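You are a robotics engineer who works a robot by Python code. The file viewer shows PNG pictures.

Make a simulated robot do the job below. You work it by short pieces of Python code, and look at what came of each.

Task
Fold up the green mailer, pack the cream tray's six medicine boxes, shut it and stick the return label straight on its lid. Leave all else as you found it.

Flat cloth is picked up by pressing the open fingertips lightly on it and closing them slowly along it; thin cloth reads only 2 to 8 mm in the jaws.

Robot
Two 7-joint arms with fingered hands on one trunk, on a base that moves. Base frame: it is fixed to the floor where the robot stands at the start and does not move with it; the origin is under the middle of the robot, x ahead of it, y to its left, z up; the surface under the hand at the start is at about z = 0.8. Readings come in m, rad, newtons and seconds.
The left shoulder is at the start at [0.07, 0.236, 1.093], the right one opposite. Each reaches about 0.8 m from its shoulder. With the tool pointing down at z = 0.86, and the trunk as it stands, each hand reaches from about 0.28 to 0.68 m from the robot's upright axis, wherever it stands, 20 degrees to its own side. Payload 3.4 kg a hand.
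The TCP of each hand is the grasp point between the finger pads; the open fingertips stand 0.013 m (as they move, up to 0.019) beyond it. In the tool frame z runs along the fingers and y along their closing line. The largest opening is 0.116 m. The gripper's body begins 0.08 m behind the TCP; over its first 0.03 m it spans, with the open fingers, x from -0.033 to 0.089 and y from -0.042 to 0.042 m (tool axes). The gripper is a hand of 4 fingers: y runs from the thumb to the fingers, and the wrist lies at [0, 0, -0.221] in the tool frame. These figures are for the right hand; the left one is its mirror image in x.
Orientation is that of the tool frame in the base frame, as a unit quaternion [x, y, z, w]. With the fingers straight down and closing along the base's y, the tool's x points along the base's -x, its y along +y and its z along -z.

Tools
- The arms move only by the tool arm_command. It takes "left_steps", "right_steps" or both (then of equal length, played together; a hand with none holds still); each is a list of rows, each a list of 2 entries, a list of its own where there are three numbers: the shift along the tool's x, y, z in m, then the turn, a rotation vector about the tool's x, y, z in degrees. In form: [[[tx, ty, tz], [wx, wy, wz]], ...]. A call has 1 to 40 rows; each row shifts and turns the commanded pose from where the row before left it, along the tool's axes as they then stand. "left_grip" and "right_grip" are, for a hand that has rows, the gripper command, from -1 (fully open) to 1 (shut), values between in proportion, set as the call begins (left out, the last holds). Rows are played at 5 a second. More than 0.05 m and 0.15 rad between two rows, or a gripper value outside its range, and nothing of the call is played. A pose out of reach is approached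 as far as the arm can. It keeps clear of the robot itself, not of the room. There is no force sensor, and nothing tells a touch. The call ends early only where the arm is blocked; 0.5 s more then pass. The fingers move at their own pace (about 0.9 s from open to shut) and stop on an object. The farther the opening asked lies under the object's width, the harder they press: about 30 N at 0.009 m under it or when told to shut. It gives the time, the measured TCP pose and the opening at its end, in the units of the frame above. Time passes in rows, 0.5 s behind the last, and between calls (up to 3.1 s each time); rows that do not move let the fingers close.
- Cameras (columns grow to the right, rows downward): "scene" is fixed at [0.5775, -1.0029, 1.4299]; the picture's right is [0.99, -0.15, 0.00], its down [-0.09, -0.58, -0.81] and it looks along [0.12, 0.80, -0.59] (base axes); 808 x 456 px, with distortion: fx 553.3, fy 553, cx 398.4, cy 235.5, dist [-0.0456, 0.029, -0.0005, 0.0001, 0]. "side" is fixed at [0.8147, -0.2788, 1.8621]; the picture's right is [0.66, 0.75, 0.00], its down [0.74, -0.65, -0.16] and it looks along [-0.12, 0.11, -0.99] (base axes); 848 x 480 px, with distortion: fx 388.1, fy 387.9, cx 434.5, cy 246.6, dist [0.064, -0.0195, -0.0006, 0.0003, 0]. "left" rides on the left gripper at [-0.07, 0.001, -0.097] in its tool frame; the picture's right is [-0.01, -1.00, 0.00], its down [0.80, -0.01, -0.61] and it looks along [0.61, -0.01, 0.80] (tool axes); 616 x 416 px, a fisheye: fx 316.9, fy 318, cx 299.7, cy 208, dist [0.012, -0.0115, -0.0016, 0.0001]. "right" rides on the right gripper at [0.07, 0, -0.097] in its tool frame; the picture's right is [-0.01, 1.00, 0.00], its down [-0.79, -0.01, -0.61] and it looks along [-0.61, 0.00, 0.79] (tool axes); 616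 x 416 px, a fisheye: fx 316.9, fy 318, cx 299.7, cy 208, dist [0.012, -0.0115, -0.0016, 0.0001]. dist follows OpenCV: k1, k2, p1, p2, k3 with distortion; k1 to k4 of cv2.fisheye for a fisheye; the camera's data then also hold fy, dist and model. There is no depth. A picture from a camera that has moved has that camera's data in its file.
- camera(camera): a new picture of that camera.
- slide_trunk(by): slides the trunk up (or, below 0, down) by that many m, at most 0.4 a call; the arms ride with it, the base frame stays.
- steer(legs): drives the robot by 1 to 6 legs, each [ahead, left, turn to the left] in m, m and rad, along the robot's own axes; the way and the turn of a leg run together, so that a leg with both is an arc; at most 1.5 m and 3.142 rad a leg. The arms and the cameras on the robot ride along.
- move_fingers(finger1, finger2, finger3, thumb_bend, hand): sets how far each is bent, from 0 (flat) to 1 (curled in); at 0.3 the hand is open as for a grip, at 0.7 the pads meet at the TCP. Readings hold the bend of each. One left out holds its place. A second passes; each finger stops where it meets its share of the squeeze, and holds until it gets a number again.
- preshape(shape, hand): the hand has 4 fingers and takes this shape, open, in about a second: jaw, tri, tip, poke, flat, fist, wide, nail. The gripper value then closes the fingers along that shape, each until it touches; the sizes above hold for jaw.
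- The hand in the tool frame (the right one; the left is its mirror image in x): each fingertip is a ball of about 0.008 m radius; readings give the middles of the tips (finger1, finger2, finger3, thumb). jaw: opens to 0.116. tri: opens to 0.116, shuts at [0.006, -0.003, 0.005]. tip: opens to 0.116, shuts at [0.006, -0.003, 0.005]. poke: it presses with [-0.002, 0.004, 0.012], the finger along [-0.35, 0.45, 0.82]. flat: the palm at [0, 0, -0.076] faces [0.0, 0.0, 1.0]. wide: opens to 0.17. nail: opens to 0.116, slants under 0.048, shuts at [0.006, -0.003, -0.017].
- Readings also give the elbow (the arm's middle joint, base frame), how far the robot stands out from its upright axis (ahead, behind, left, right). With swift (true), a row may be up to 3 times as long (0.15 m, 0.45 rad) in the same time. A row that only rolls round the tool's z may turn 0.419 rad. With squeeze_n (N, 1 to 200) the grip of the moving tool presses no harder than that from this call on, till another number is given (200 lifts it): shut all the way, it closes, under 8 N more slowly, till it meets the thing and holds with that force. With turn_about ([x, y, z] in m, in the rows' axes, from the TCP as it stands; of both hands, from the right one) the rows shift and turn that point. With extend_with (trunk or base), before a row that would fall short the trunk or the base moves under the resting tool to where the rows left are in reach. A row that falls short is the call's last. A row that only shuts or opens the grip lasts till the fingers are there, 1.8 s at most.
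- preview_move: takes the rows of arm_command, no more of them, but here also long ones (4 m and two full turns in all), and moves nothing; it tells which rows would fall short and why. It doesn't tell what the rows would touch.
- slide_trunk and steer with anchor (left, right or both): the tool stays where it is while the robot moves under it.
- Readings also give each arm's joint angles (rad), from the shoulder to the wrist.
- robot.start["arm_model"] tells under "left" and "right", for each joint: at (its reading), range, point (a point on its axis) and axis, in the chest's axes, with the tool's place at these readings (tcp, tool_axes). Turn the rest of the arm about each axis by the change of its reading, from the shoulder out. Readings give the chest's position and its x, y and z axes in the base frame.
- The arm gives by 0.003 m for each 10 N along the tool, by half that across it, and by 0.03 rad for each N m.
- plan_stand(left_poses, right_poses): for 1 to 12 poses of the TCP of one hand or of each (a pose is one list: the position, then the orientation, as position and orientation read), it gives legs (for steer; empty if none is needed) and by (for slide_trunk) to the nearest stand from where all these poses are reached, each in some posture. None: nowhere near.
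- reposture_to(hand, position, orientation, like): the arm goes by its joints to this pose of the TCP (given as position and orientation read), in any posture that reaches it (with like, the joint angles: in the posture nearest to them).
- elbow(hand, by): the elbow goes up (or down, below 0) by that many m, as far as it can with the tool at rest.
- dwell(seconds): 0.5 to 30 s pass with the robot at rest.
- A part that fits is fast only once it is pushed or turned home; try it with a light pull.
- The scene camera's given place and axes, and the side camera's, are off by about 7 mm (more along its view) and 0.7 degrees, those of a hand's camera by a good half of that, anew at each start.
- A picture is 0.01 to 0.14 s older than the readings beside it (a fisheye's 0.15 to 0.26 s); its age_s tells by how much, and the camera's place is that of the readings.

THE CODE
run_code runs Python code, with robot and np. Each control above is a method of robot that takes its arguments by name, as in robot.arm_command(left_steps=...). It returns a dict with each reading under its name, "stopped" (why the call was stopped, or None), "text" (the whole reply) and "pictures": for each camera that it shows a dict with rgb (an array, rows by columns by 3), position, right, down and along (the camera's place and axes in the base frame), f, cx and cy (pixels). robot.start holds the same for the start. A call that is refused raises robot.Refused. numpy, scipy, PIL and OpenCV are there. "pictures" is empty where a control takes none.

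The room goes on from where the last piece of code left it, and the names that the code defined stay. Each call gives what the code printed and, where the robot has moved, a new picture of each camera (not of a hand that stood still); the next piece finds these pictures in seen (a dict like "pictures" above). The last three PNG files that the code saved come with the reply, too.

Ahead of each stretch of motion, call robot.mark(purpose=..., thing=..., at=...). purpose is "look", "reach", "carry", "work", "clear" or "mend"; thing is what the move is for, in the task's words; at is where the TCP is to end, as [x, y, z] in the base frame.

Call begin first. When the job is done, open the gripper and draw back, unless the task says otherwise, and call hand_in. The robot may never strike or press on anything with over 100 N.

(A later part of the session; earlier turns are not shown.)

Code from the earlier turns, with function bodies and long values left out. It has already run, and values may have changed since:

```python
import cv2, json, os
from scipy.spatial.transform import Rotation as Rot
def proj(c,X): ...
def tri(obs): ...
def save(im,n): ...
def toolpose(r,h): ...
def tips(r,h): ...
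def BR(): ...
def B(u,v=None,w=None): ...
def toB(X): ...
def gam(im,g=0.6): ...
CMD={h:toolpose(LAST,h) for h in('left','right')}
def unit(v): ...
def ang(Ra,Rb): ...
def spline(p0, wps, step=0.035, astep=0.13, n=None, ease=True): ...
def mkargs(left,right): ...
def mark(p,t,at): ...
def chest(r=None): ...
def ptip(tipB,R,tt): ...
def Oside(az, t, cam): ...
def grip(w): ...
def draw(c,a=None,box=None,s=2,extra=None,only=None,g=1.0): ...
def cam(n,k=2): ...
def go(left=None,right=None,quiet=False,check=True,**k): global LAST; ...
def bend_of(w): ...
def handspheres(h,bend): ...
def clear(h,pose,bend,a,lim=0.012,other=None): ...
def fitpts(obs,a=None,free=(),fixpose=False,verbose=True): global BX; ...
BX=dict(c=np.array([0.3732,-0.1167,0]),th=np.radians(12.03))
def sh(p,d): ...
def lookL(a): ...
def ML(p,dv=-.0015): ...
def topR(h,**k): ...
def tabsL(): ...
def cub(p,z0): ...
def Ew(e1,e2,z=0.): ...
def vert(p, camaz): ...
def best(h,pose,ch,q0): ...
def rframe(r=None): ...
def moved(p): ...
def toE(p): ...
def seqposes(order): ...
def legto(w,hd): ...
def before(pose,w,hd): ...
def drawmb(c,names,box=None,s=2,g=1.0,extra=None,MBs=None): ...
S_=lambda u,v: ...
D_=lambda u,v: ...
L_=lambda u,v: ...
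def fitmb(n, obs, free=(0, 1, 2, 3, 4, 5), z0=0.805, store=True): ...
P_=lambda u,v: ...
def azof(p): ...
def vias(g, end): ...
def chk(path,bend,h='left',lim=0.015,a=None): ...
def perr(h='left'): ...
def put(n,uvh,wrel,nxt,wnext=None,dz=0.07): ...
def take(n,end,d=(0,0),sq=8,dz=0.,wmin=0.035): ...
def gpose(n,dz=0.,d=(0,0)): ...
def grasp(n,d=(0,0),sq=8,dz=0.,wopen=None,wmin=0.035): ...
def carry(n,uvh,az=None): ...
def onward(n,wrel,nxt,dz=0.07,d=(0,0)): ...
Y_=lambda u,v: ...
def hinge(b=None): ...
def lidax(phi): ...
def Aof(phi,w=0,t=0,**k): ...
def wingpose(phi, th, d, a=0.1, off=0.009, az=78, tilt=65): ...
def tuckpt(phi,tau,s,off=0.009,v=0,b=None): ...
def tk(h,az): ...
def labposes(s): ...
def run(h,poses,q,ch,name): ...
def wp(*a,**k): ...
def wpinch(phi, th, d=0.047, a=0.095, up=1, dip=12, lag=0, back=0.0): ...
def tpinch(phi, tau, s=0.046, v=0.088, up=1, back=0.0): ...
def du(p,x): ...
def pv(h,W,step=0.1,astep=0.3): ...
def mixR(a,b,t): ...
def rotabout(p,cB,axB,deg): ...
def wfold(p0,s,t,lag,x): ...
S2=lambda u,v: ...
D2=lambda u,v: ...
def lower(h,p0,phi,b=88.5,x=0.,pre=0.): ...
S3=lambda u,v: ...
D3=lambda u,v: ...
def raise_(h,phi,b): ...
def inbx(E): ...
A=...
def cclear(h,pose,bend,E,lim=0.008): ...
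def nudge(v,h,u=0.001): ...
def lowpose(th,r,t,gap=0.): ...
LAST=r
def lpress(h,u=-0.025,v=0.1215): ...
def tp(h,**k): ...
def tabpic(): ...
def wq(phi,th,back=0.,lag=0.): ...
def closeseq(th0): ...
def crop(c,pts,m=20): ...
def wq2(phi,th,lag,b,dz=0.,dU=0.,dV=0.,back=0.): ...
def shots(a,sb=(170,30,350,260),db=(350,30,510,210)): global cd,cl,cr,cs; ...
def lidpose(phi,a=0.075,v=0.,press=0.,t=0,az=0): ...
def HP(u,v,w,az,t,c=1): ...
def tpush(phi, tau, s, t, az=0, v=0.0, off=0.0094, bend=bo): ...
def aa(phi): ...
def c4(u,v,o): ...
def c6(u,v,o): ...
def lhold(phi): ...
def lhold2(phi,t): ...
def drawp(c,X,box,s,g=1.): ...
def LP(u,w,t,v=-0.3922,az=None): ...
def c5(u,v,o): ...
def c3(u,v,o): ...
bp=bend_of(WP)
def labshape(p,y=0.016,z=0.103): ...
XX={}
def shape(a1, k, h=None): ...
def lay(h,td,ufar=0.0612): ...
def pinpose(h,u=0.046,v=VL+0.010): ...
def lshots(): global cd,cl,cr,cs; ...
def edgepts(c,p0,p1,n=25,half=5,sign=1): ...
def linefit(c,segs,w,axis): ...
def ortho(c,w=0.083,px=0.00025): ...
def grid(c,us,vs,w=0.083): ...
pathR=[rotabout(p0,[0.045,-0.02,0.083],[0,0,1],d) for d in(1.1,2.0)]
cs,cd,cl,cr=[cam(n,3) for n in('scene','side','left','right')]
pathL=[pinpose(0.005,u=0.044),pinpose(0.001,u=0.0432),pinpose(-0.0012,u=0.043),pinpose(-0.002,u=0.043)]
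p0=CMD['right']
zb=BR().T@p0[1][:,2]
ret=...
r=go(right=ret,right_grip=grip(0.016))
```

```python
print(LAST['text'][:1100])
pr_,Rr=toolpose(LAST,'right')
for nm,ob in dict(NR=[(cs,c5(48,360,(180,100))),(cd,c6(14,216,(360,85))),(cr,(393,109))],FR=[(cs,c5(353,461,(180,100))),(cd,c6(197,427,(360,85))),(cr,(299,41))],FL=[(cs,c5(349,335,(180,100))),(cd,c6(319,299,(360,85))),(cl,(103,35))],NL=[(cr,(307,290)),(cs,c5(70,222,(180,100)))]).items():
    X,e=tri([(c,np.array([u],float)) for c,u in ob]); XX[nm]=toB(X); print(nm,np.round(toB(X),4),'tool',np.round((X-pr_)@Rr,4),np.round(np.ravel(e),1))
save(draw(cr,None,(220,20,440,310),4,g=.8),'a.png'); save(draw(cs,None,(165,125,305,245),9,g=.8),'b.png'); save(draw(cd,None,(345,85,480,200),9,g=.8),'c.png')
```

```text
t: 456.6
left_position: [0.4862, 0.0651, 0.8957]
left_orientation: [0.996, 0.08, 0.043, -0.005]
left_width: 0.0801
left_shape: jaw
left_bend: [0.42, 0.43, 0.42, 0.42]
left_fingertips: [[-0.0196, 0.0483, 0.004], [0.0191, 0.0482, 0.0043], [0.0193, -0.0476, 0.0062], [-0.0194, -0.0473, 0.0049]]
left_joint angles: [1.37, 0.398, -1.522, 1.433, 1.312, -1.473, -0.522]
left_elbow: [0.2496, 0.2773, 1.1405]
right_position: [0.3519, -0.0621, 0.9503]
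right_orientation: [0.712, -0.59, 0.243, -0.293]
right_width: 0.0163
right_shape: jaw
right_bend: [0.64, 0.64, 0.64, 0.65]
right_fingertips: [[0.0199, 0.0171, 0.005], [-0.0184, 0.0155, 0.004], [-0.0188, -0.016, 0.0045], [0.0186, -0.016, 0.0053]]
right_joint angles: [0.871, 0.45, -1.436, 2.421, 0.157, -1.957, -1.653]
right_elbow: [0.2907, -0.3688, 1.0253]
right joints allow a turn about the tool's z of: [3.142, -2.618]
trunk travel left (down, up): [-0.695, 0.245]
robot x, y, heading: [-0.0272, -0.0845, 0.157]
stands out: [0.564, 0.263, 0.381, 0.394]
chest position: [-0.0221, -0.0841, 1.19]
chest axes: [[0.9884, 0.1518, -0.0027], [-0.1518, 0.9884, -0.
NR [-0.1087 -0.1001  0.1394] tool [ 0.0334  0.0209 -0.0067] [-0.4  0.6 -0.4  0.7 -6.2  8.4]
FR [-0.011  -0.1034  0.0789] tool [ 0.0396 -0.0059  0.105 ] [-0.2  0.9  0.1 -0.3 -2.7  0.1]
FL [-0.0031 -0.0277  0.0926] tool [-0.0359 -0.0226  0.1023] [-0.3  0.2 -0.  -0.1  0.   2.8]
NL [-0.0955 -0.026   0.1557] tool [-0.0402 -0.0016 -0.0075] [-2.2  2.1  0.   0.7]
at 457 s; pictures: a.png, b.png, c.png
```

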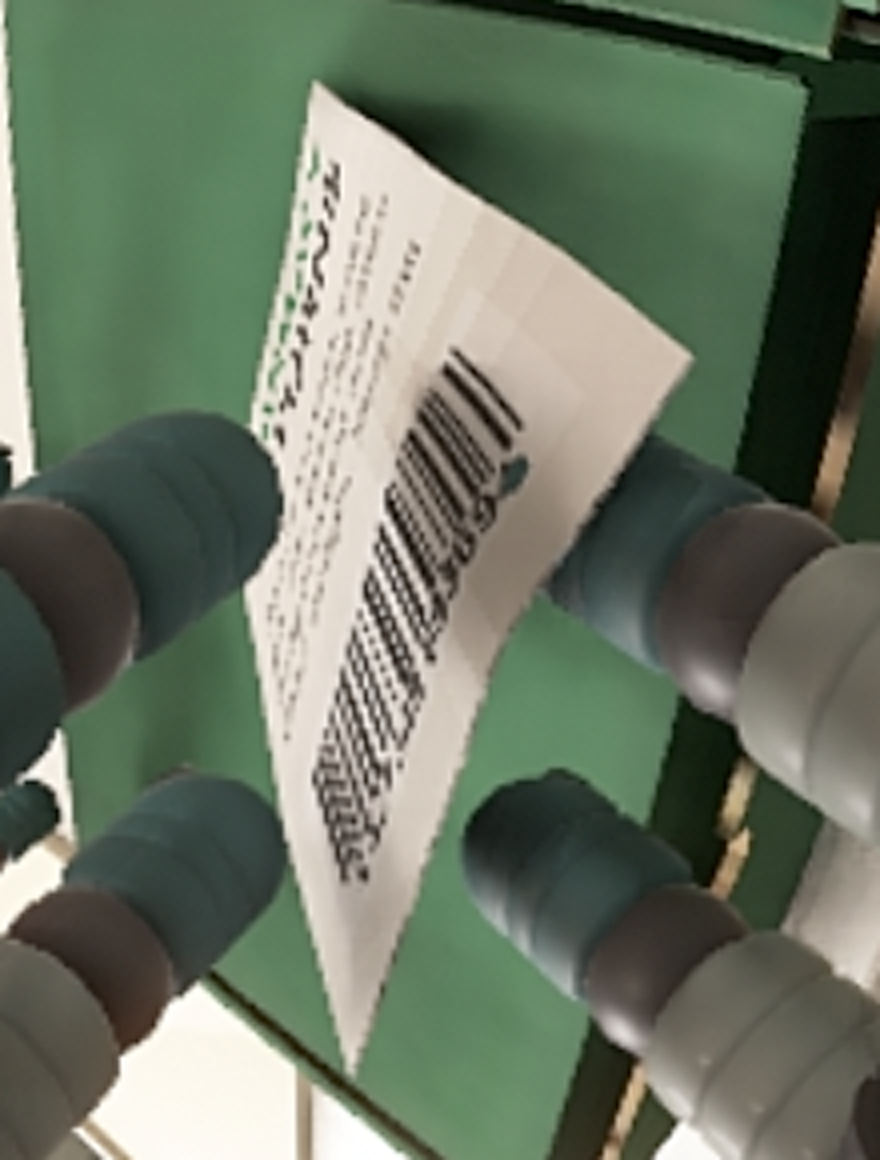

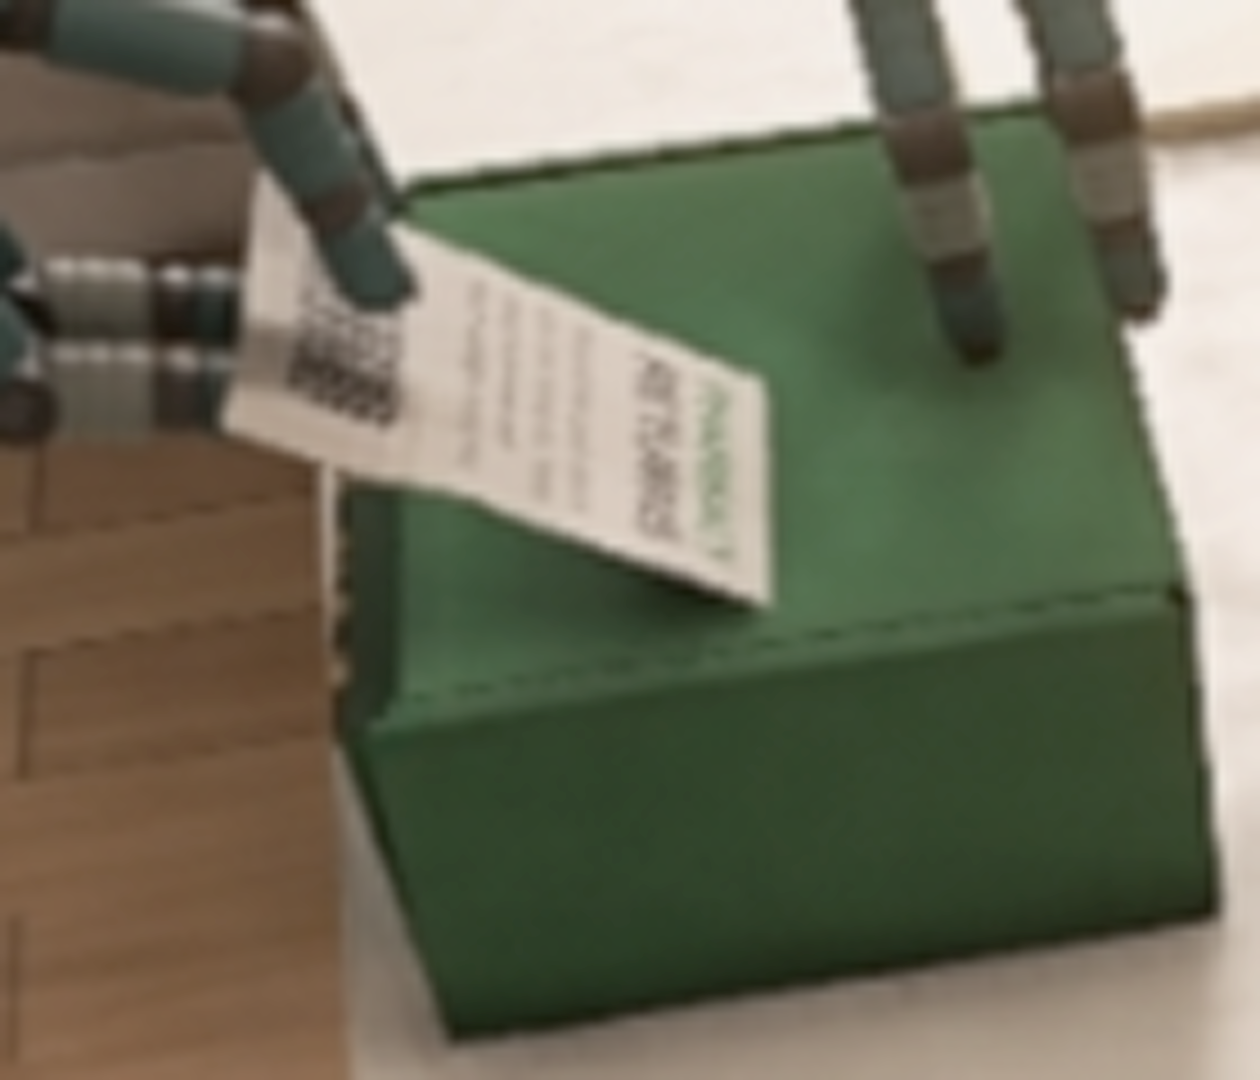

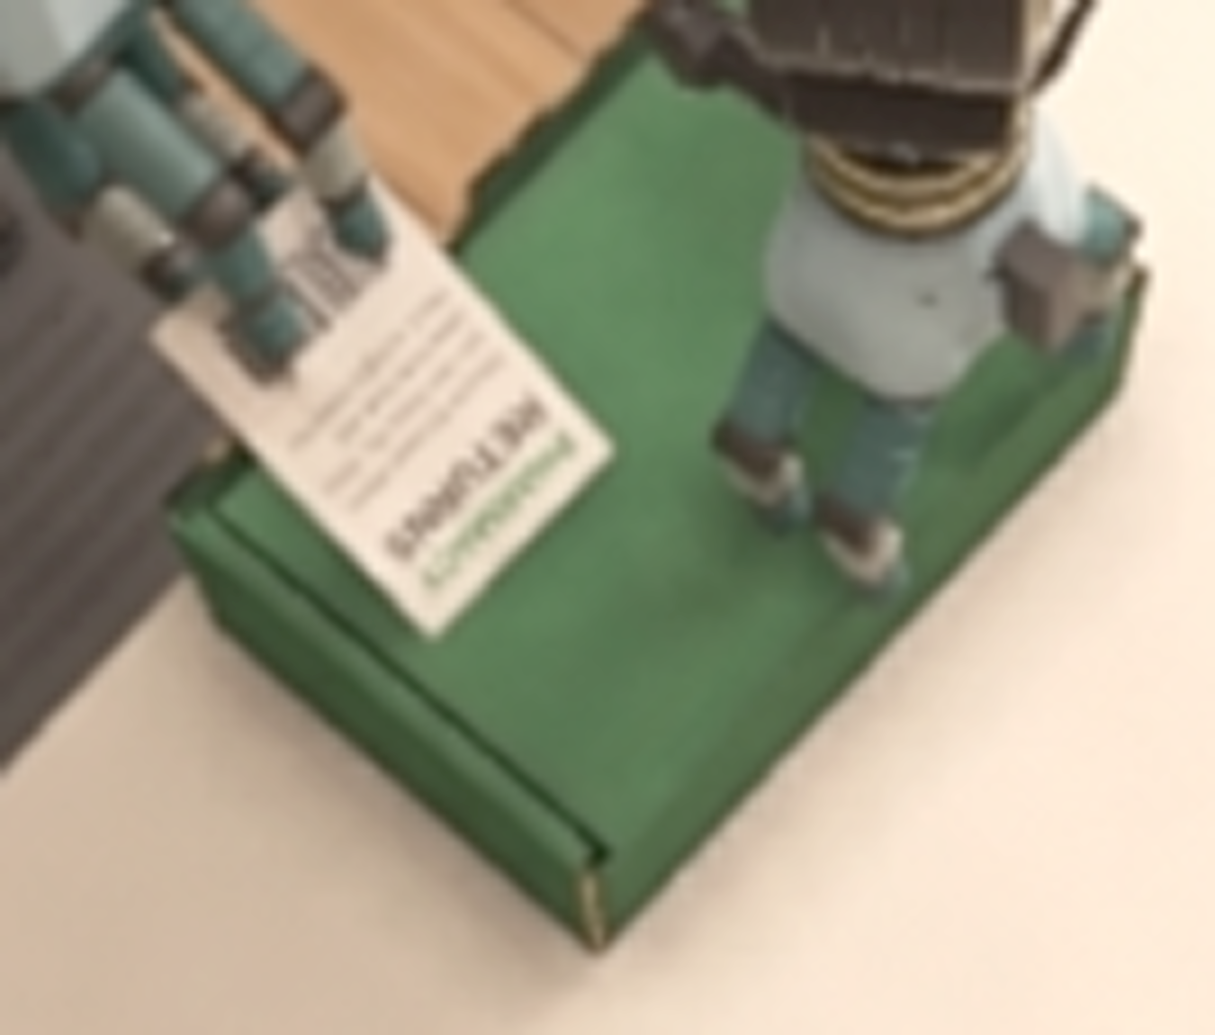

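```python
def c9(u,v,o): return np.array([o[0]+(u+.5)/9-.5,o[1]+(v+.5)/9-.5])
LW={k:B(v) for k,v in XX.items() if k in('NR','FR','FL','NL')}
BX0=dict(BX); os_=(165,125); od_=(345,85)
obs=[(cs,c9(452,1040,os_),'oR',0),(cs,c9(1222,915,os_),'oR',3),(cs,c9(1185,600,os_),'oR',2),(cs,c9(372,738,os_),'oR',1),
(cd,c9(597,950,od_),'oR',3),(cd,c9(1145,270,od_),'oL',2),(cd,c9(172,520,od_),'oR',1),(cl,np.array([22,191.]),'oR',2),(cl,np.array([31,194.]),'lid',0),
(cr,np.array([421,41.]),'lid',1),(cr,np.array([221.5,10.]),'lid',0),(cr,np.array([482,28.]),'oR',0)]
a=fitpts(obs,Aof(-1.5,91,92),free=('B','lid')); print('phi',180-a['B']-a['lid'],np.round((BX['c']-BX0['c'])@BR(),4))
print('hinge L',linefit(cl,[((32,193.5),(78,195)),((175,198.5),(420,205))],0.083,'v'),'left edge',linefit(cl,[((474,150),(512,30))],0.083,'u'))
print('scene hinge',linefit(cs,[(c9(1118,350,os_),c9(1172,560,os_))],0.083,'v'),'overhead gap',linefit(cd,[(c9(235,530,od_),c9(580,835,od_))],0.083,'u'))
on=('lid','oR','oL','F')
save(np.hstack([draw(cs,a,(180,125,305,245),6,g=.8,only=on),draw(cd,a,(355,80,480,200),6,g=.8,only=on)]),'a.png')
save(np.vstack([draw(cl,a,(0,0,616,230),2,g=.7,only=on),draw(cr,a,(0,0,616,350),2,g=.7,only=on)]),'b.png')
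print(np.round(toB(tips(LAST,'left')),4))
```

```text
pose [0.4244 0.013  0.    ] 7.27 {'F': 87.0, 'B': 89.5, 'lid': 92.5, 'eFL': 90.0, 'eFR': 90.0, 'eBL': 90.0, 'eBR': 90.0, 'oR': 90.0, 'iR': 180.0, 'oL': 90.0, 'iL': 180.0, 'wL': 91.0, 'wR': 91.0, 'tuck': 92.0} res mm [0.  1.1 2.2 2.9 1.  3.2 1.3 2.3 1.7 0.6 4.  3.6]
phi -1.9820603079163988 [-0.0067 -0.0035  0.    ]
hinge L (0.03, 0.0816, 0.17) left edge (0.16, 0.1141, 0.05)
scene hinge (0.01, 0.0851, 0.19) overhead gap (-0.4, -0.1178, 2.51)
[[ 0.0504 -0.0051  0.0889]
 [ 0.0889 -0.0037  0.0919]
 [ 0.0861  0.0921  0.0903]
 [ 0.0474  0.0905  0.0883]]
at 457 s; pictures: a.png, b.png
```

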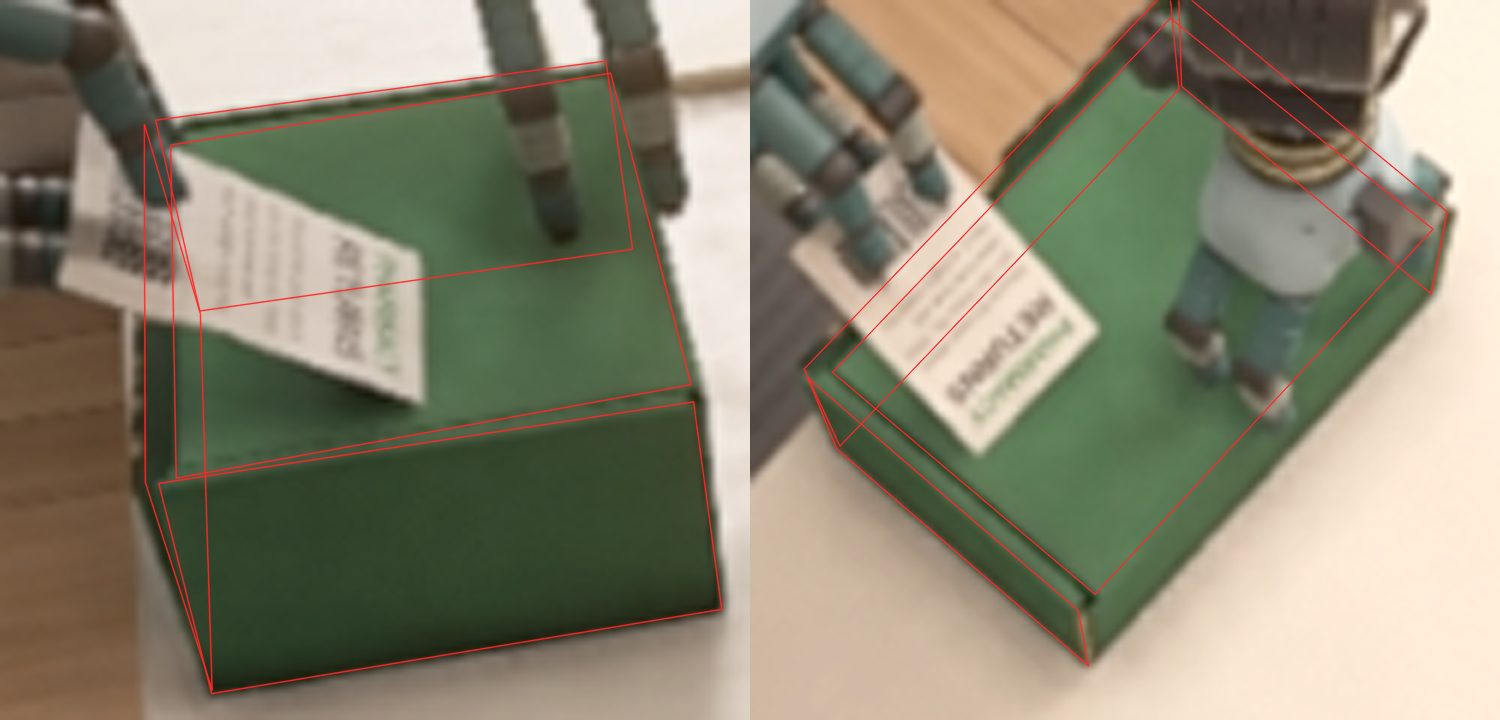

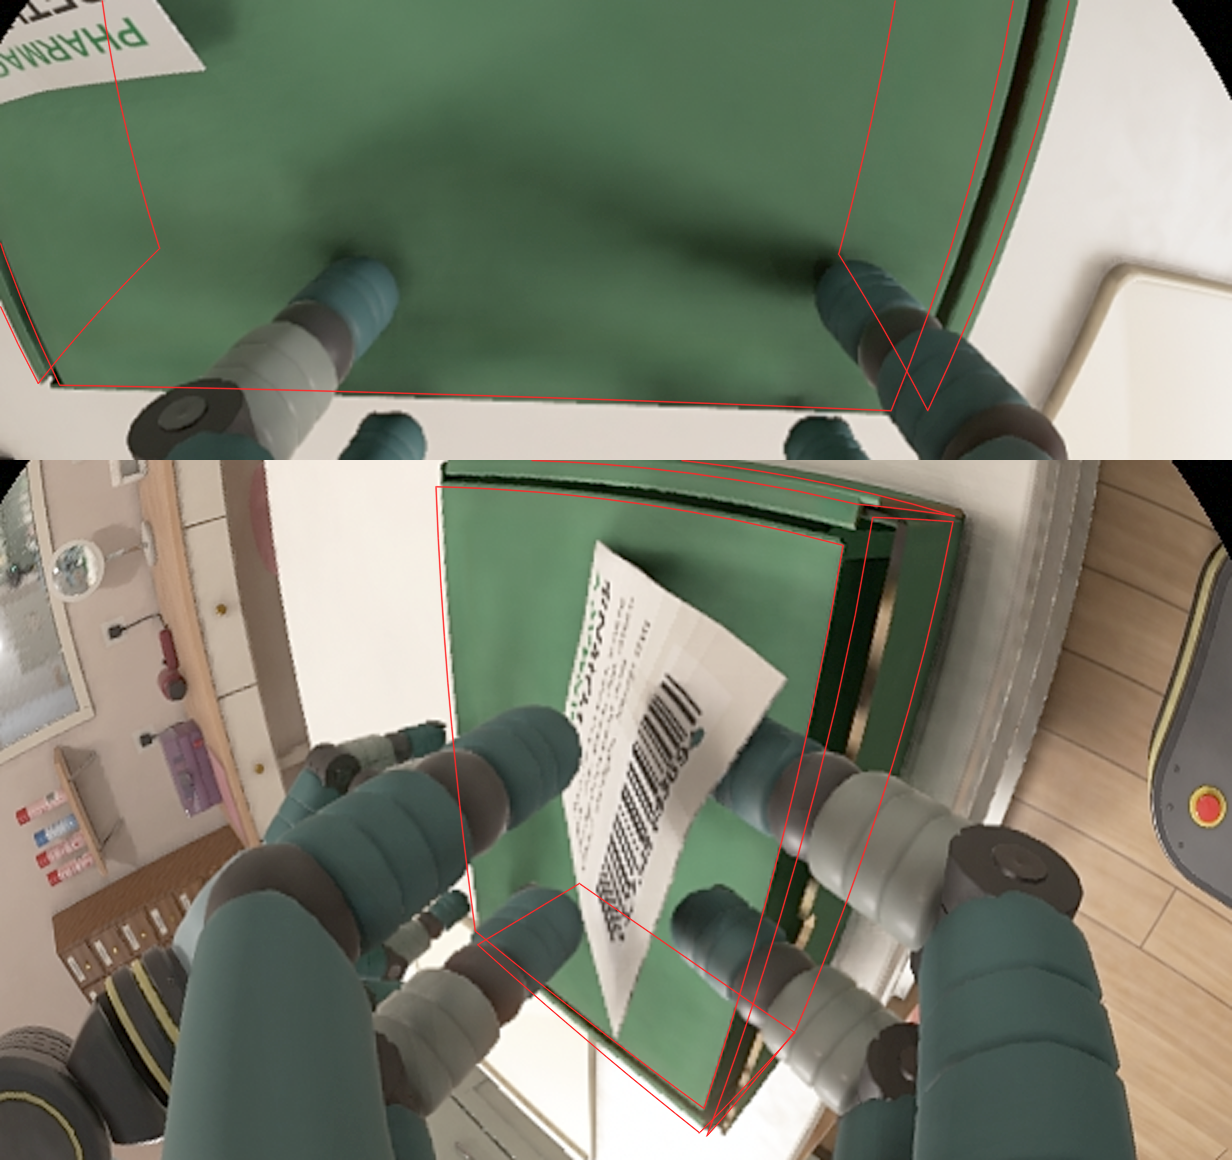

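```python
A.update(B=88.5,lid=93.3)
def wl(u): return 0.0828-(0.083-u)*np.tan(np.radians(1.9))    # top of the lid
Lb={k:toB(v) for k,v in LW.items()}
def labfr(Lb):
    ef=unit(unit(Lb['FL']-Lb['FR'])+unit(Lb['NL']-Lb['NR'])*0.5); es=(Lb['FR']+Lb['FL']-Lb['NR']-Lb['NL'])/2; es=unit(es-ef*(es@ef)); return np.c_[es,ef,np.cross(es,ef)],(Lb['FR']+Lb['FL'])/2
F0,f0=labfr(Lb); print(np.round(F0,3),f0)
p0=CMD['right']
def labto(far,pitch,yaw=0.,roll=0.,F0=F0,f0=f0,p0=p0):
    Fd=(Rot.from_euler('z',yaw,degrees=True)*Rot.from_euler('y',pitch,degrees=True)*Rot.from_euler('x',roll,degrees=True)).as_matrix(); D=Fd@F0.T
    return (B(np.array(far)+D@(toB(p0[0])-f0)),BR()@D@BR().T@p0[1])
VL=-0.021
hovR=labto([0.058,VL,wl(0.058)+0.010],33)
print(np.round(toB(hovR[0]),4),np.round(BR().T@hovR[1],3),np.degrees(ang(hovR[1],p0[1])))
WQ=0.04; bq=bend_of(WQ)
S,N=handspheres('left',bq); TQ=np.mean([S[i,:3] for i,n in enumerate(N) if n in('f2.tip','f3.tip')],axis=0); print(TQ)
def pin2(h,u=0.043,v=VL,t=5): return ptip([u,v,wl(u)+0.008+h],Oside(0,t,-1),TQ)
hovL=pin2(0.035,u=0.052,v=0.03)
l0=CMD['left']; n=22; pathL=[]
Rl=l0[1].T@hovL[1]
Rrem=Rot.from_matrix(Rot.from_euler('z',-180,degrees=True).as_matrix().T@Rl).as_rotvec(); print(np.degrees(Rrem))
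zs=np.interp(np.arange(1,n+1),[0,1,2,3,5,n],[0,.2,.5,.75,1,1])
for i in range(n):
    f=(i+1)/n; p=l0[0]+(hovL[0]-l0[0])*np.array([f,f,zs[i]])
    pathL.append((p,l0[1]@Rot.from_euler('z',-180*f,degrees=True).as_matrix()@Rot.from_rotvec(Rrem*f).as_matrix()))
mid=(0.6*p0[0]+0.4*hovR[0]+[0,0,0.012],mixR(p0[1],hovR[1],0.45))
pr=spline(p0,[(p0[0]+[0.003,0.003,0.008],mixR(p0[1],hovR[1],0.08)),mid,hovR],n=11); pathR=[p0]*(n-11)+pr
for i,(l,p) in enumerate(zip(pathL,pathR)):
    s1=clear('left',l,bq,A,0.01); s2=clear('right',p,bend_of(0.016),A,0.012,other=('left',l,bq))
    if s1 or s2: print(i,s1,'|',s2)
print(robot.preview_move(**mkargs(pathL,pathR))['text'].split('fingertips')[0])
for pitch in(30,26,22,18):
    p=labto([0.058,VL,wl(0.058)],pitch); p=(p[0],hovR[1]); print(pitch,np.round(toB(p[0]),3),clear('right',p,bend_of(0.016),A,0.02,other=('left',pin2(0),bq)))
run('right',[p0,hovR,sh(hovR,[-0.005,0,-0.03])],np.array(LAST['right_joint angles']),chest(),'relay');
```

```text
[[ 0.84   0.095  0.534]
 [ 0.023  0.977 -0.21 ]
 [-0.541  0.189  0.819]] [ 0.00166827 -0.06222459  0.08572521]
[-0.0247 -0.0196  0.1572] [[ 0.154 -0.693  0.704]
 [-0.97  -0.241 -0.026]
 [ 0.188 -0.679 -0.71 ]] 12.199813469486475
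[0.019      0.         0.00473584]
[1.54292509e-01 1.09310134e-16 1.76357145e+00]
0 B~f3.tip 9; lid~f4.tip 7; lid~f1.tip 7 | 
18  | HAND f3.tip~f3.0 37
19  | HAND f3.tip~f3.0 37
20  | HAND f4.tip~f3.0 37
21  | HAND f3.1~block 36
every row is in reach
left 
30 [-0.028 -0.02   0.143] HAND f4.1~block 7
26 [-0.032 -0.02   0.137] HAND f4.1~block 14
22 [-0.036 -0.02   0.13 ] HAND f4.1~block 20
18 [-0.039 -0.02   0.124] HAND f4.1~block 26
    relay right err 0 min margin j4 0.09 q4 2.08-2.42 [ 1.49  0.22 -1.86  2.08  0.63 -1.67 -1.4 ] elbowE [ 0.31 -0.35] 1.16
at 457 s; pictures: scene, side
```

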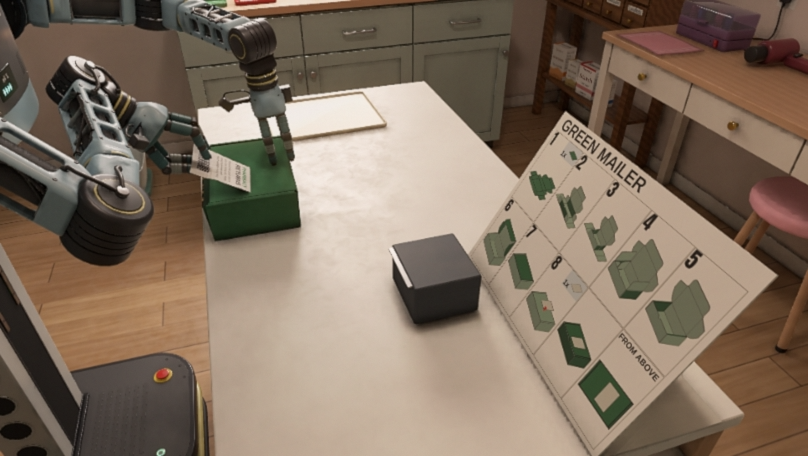

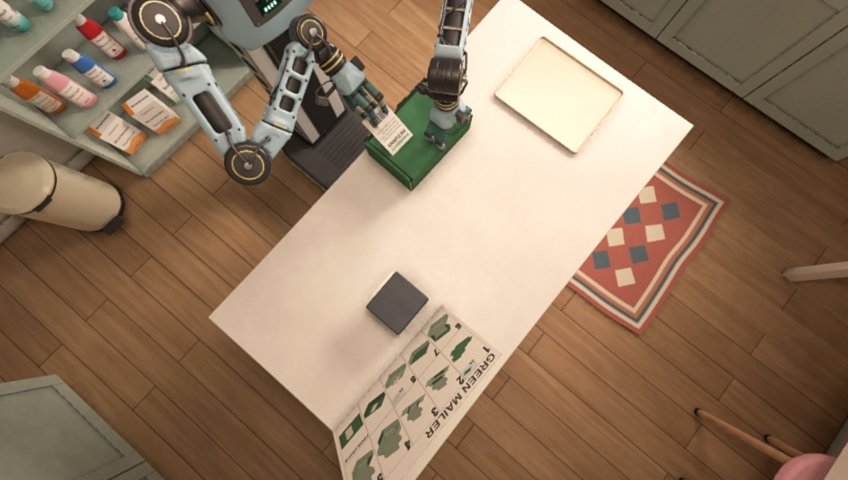

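```python
pathL=[sh(l0,[0,0,0.007])]+pathL[0:]
pathL[1]=(pathL[1][0]+[0,0,0.008],pathL[1][1]); pathL[2]=(pathL[2][0]+[0,0,0.005],pathL[2][1]); pathL[3]=(pathL[3][0]+[0,0,0.002],pathL[3][1])
pathR=[p0]+pathR
for i,(l,p) in enumerate(zip(pathL,pathR)):
    s1=clear('left',l,bp,A,0.008); s2=clear('right',p,bend_of(0.016),A,0.012,other=('left',l,bp))
    if s1 or s2: print(i,s1,'|',s2)
mark('mend','the return label',pathR[-1][0])
r=go(left=pathL,right=pathR)
def lshots():
    global cs,cd,cl,cr
    cs,cd,cl,cr=[cam(n,3) for n in('scene','side','left','right')]
    TG=B(np.array([[-0.057,VL-.0385,wl(-.057)],[0.059,VL-.0385,wl(.059)],[0.059,VL+.0385,wl(.059)],[-0.057,VL+.0385,wl(-.057)]]))
    save(drawp(cs,[TG],(180,110,310,240),8,g=.8),'a.png')
    save(drawp(cd,[TG],(355,85,480,200),8,g=.8),'b.png')
    save(np.hstack([drawp(cl,[TG],(120,0,520,320),2,g=.8),draw(cr,None,(180,0,480,320),2,g=.8)]),'c.png')
lshots()
```

```text
0 lid~f1.tip 7; lid~f4.tip 7 | 
17  | HAND f3.tip~f3.1 37
18  | HAND f3.tip~f3.1 34
19  | HAND f3.tip~f3.0 33
20  | HAND f4.tip~f3.1 33
21  | HAND f4.tip~f3.0 33
22  | HAND f3.1~block 36
left at [0.4916 0.0503 0.9321] box [0.0714 0.0285 0.1311] err mm [ 0.9 -1.5 -0. ] deg 0.3 w 0.0801 q [ 1.29  0.33 -1.29  1.41  1.2  -1.66  2.56]
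right at [ 0.4024 -0.0096  0.9573] box [-0.0247 -0.0197  0.1563] err mm [ 0.  -0.1 -0.9] deg 0.1 w 0.0165 q [ 1.01  0.25 -1.42  2.1   0.28 -1.92 -1.87]
at 462 s; pictures: scene, right, left, side, a.png, b.png, c.png
```

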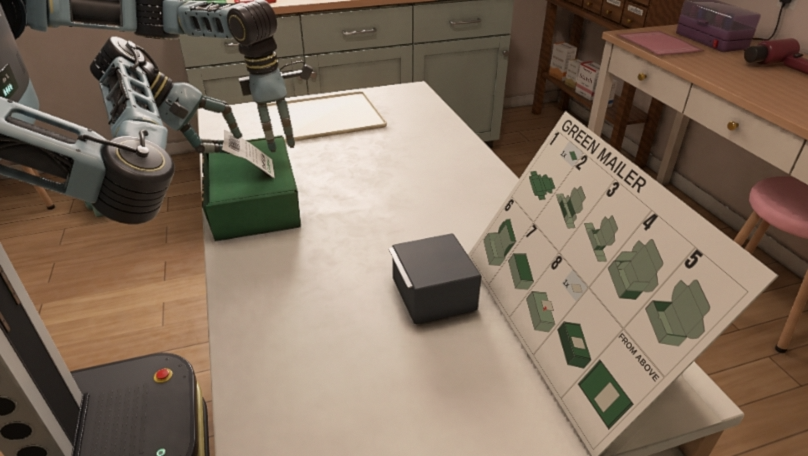

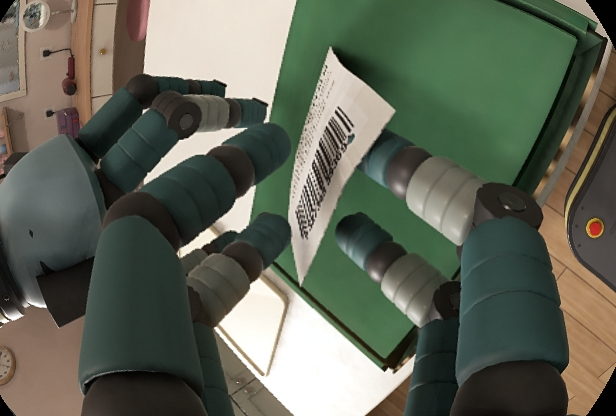

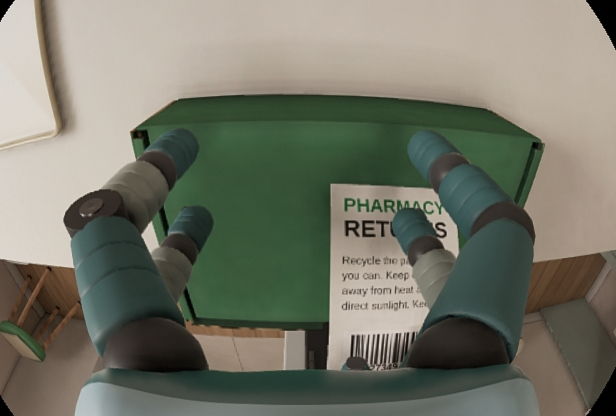

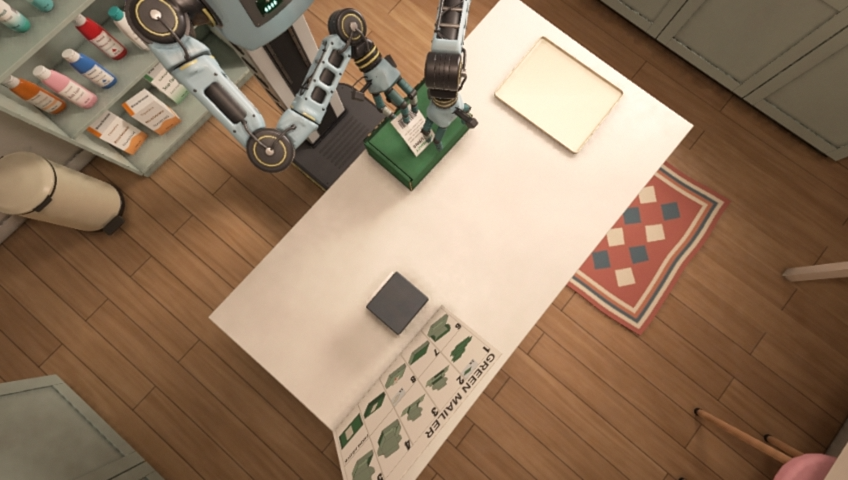

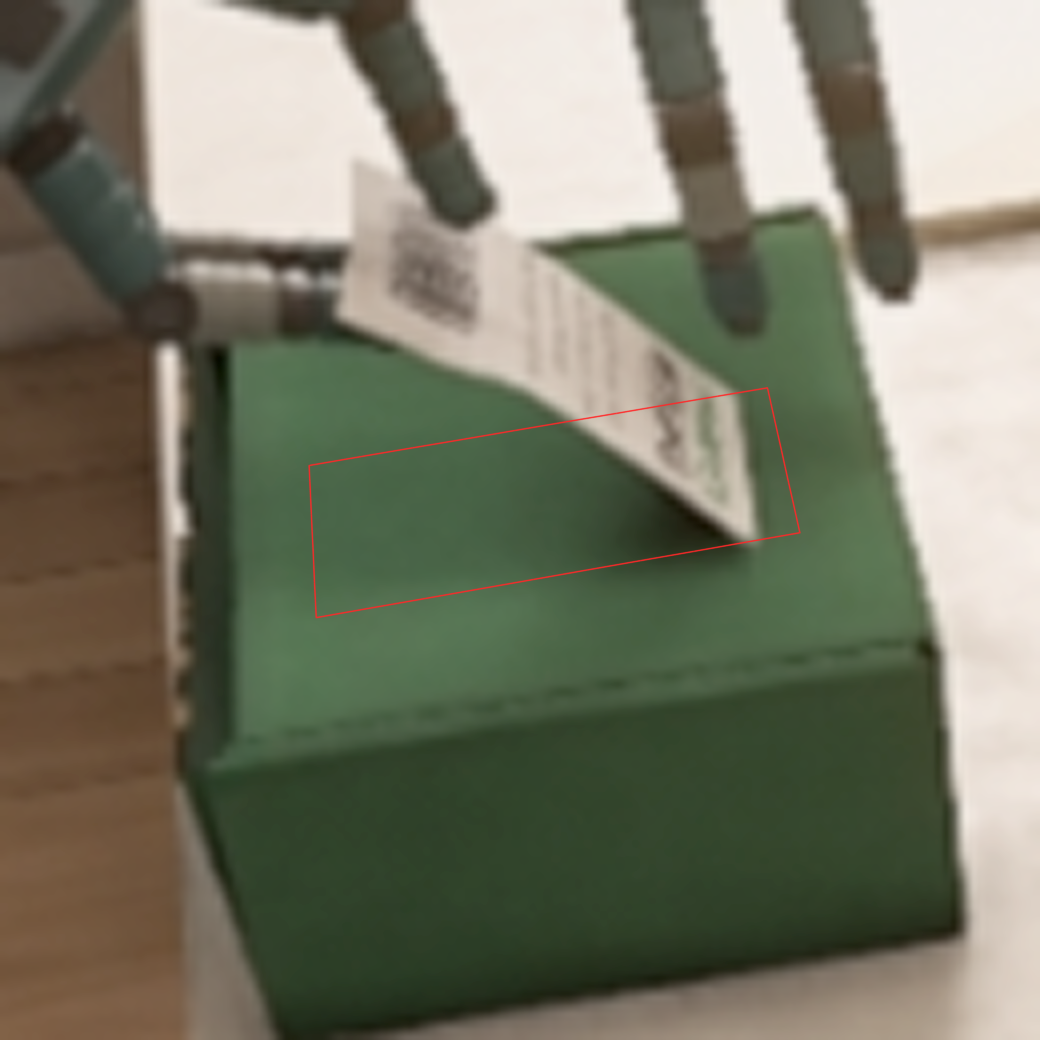

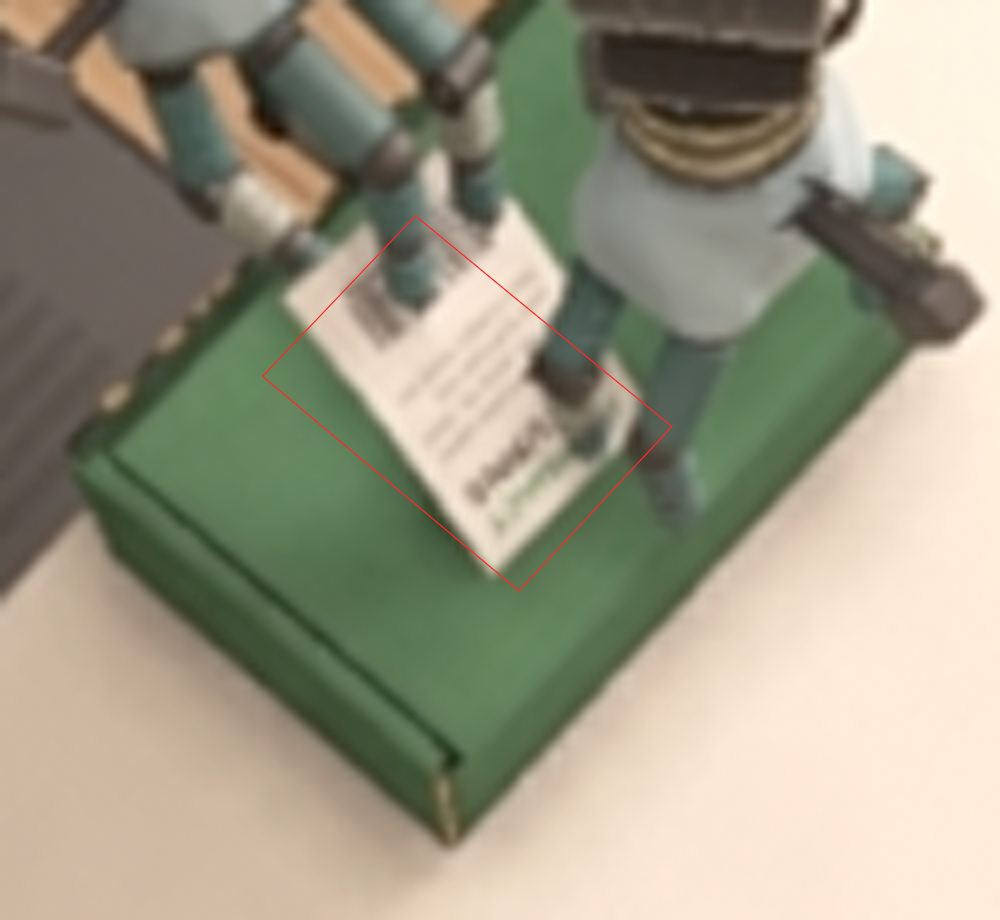

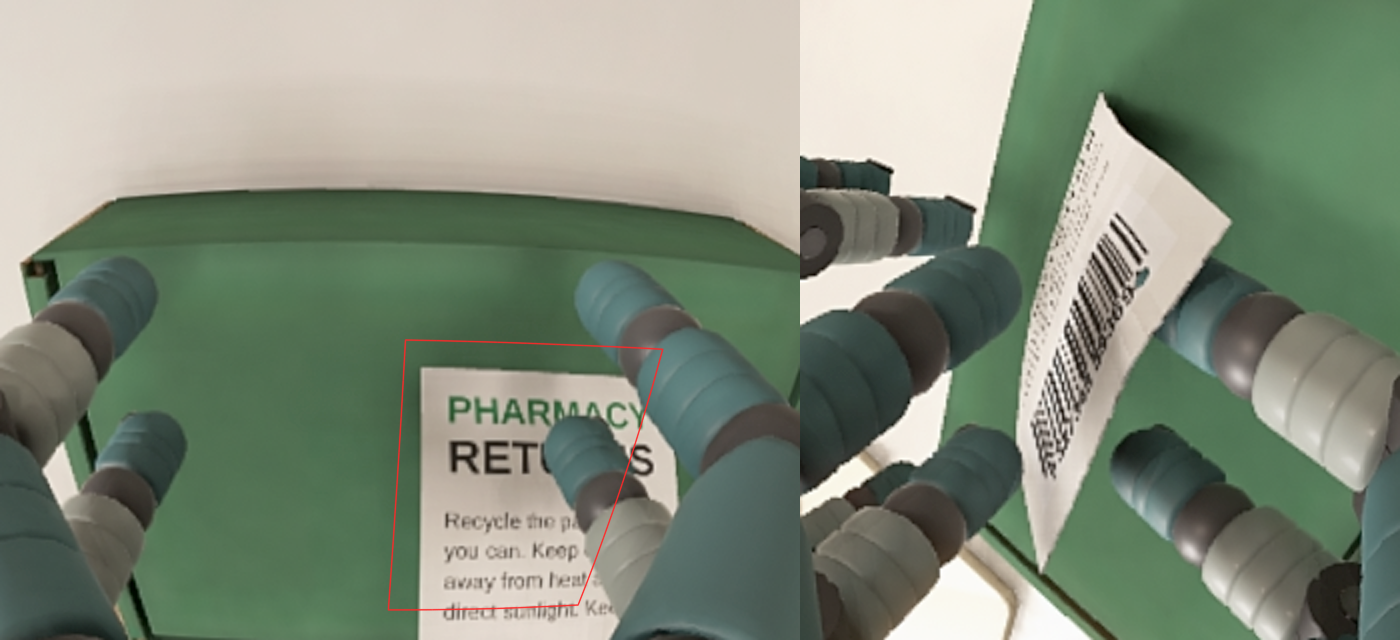

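```python
def c8(u,v,o): return np.array([o[0]+(u+.5)/8-.5,o[1]+(v+.5)/8-.5])
os_=(180,110); od_=(355,85); pr_,Rr=toolpose(LAST,'right')
for nm,ob in dict(NR=[(cs,c8(335,316,os_)),(cd,c8(283,298,od_)),(cr,(396,110))],FR=[(cs,c8(757,545,os_)),(cd,c8(492,577,od_)),(cr,(331,47))],FL=[(cs,c8(740,392,os_)),(cl,(330.5,183.5))],NL=[(cr,(301,286)),(cs,c8(356,155,os_))]).items():
    X,e=tri([(c,np.array([u],float)) for c,u in ob]); XX[nm]=toB(X); print(nm,np.round(toB(X),4),'tool',np.round((X-pr_)@Rr,4),np.round(np.ravel(e),1))
print('L far',linefit(cl,[((335,183.5),(425,188))],0.083,'v'),'L hinge',linefit(cl,[((210,123),(300,121.5)),((300,121.5),(400,123.5))],0.083,'v'))
print('scene far',linefit(cs,[(c8(742,410,os_),c8(756,530,os_))],0.083,'v'),'overhead far',linefit(cd,[(c8(505,565,od_),c8(560,500,od_))],0.083,'v'))
print(np.round(toB(tips(LAST,'right')),4))
save(grid(cl,[0.059,0.084,-0.075],[0.0175,-0.0595]),'a.png')
```

```text
NR [-0.0384 -0.0583  0.1545] tool [ 0.035   0.0201 -0.0074] [-0.1  0.4 -0.3  0.1 -4.9  2.3]
FR [ 0.0479 -0.0603  0.0793] tool [0.036  0.0119 0.1069] [-0.2  0.6  0.1 -0.4 -1.9 -0.8]
FL [0.0518 0.0127 0.0844] tool [-0.0332 -0.0119  0.104 ] [-0.1 -0.   0.  -0.2]
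NL [-0.0311  0.0198  0.1578] tool [-0.039  -0.0061 -0.0066] [-3.3  0.7 -0.3  0.6]
L far (-1.41, 0.0506, 0.1) L hinge (0.29, 0.0869, 0.09)
scene far (-1.63, 0.0495, 0.2) overhead far (-1.98, 0.0497, 0.09)
[[-0.0306 -0.0424  0.1442]
 [-0.0354 -0.0057  0.1395]
 [-0.0133  0.0023  0.1604]
 [-0.007  -0.034   0.1669]]
at 462 s; pictures: a.png
```

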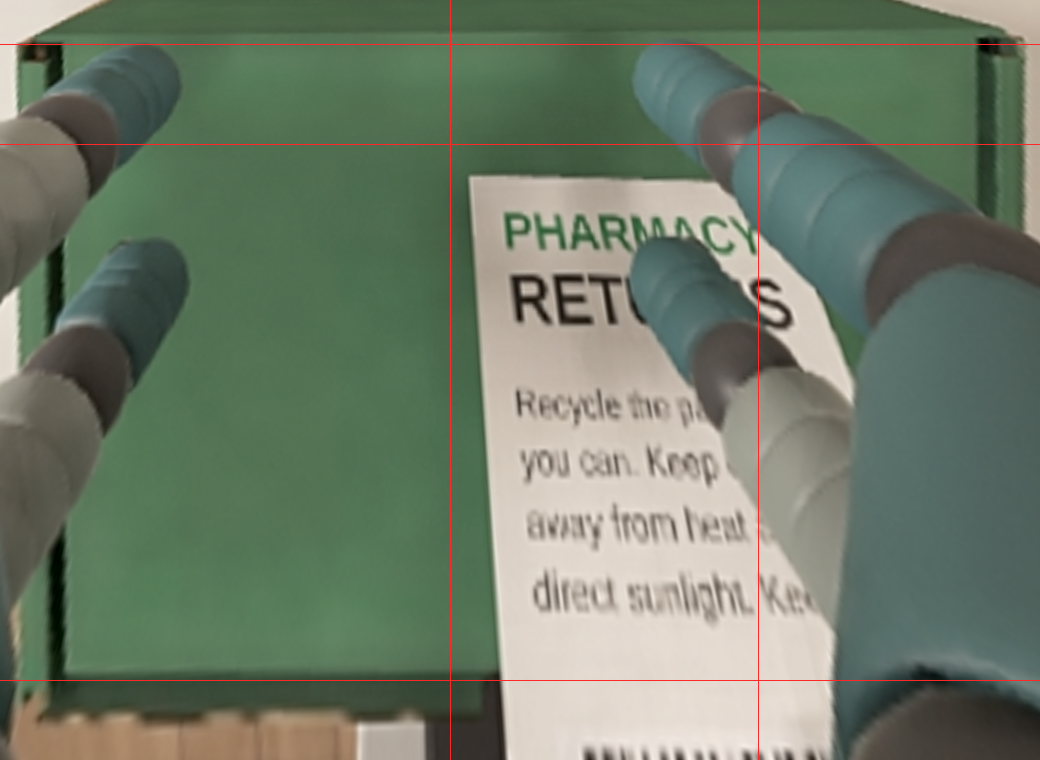

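```python
p0=CMD['right']; att0=np.array([-0.022,-0.020,0.1495]); 
for a1 in(29,32,35): s_=shape(np.radians(a1),0.21); print(a1,np.round(s_[2:4],4))
a10=31.5; dx0=0.050-att0[0]; dxm=shape(np.radians(a10),0.21,0.0685)[2]; print(dx0,dxm)
def relay(h,da,ufar=0.0600,yaw=2.3,vfar=VL):
    s_=shape(np.radians(a10+da),0.21,h if h<0.0685 else None); dx=s_[2]+(dx0-dxm)*min(1,(h-0.02)/0.0485)
    att=np.array([ufar-dx,vfar+0.0005,wl(0.055)+h])
    D=(Rot.from_euler('z',yaw,degrees=True)*Rot.from_euler('y',da,degrees=True)).as_matrix()
    return (B(att+D@(toB(p0[0])-att0)),BR()@D@BR().T@p0[1]),np.degrees(s_[:2]).round(0)
pathR=[relay(0.072,0,0.052,0.8,VL+0.0005)[0],relay(0.0725,0,0.0595,2.3)[0]]
for h,da in((0.067,0),(0.060,0.5),(0.052,1.5),(0.044,3),(0.037,4.5),(0.032,5.5)):
    p,an=relay(h,da); pathR.append(p); print(h,an)
pe=pin2(0.012,u=0.045); h0=CMD['left']
pathL=[h0]*4+[(h0[0]+(pe[0]-h0[0])*np.array([f,f,g]),pe[1]) for f,g in((0.2,0.0),(0.55,0.2),(0.88,0.6),(1,1))]
for p,l in zip(pathR,pathL): print(np.round(toB(p[0]),4),np.round(toB(l[0]+l[1]@TQ),4),clear('right',p,bend_of(.016),A,0.012,other=('left',l,bq)))
print(clear('right',pathR[-1],bend_of(.016),A,0.012,other=('left',pin2(-0.002),bq)))
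mark('mend','the return label',pathR[-1][0])
r=go(left=pathL,right=pathR,left_grip=grip(WQ))
lshots()
```

```text
29 [0.0751 0.0672]
32 [0.0722 0.0704]
35 [0.0691 0.0735]
0.07200000000000001 0.07419079010485086
0.067 [44. 46.]
0.06 [38. 37.]
0.052 [33. 28.]
0.044 [27. 19.]
0.037 [23. 11.]
0.032 [20.  6.]
[-0.0212 -0.0196  0.1616] [0.052  0.03   0.1248] HAND f3.1~block 31
[-0.0137 -0.0202  0.1621] [0.052  0.03   0.1248] HAND f3.1~block 26
[-0.0163 -0.0202  0.1566] [0.052  0.03   0.1248] HAND f4.tip~f3.0 30
[-0.0227 -0.0202  0.1496] [0.052  0.03   0.1248] HAND f4.tip~f3.0 37
[-0.0283 -0.0202  0.1417] [0.0506 0.0198 0.1248] 
[-0.0322 -0.0202  0.1337] [0.0481 0.0019 0.1201] 
[-0.0345 -0.0202  0.1268] [ 0.0458 -0.0149  0.1108] HAND f4.0~block 36
[-0.0356 -0.0202  0.1218] [ 0.045  -0.021   0.1015] HAND f4.0~block 32
HAND f4.1~block 21
left at [4.925e-01 1.000e-04 9.079e-01] box [ 0.0659 -0.0214  0.1069] err mm [ 2.4 -0.4 -1. ] deg 0.4 w 0.0391 q [ 1.26  0.18 -1.32  1.3   1.15 -1.62  2.61]
right at [ 0.3923 -0.0109  0.9216] box [-0.0348 -0.0197  0.1206] err mm [ 0.8  0.5 -1.2] deg 0.1 w 0.0165 q [ 0.96  0.29 -1.43  2.09  0.32 -1.84 -1.88]
at 464 s; pictures: scene, right, left, side, a.png, b.png, c.png
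```

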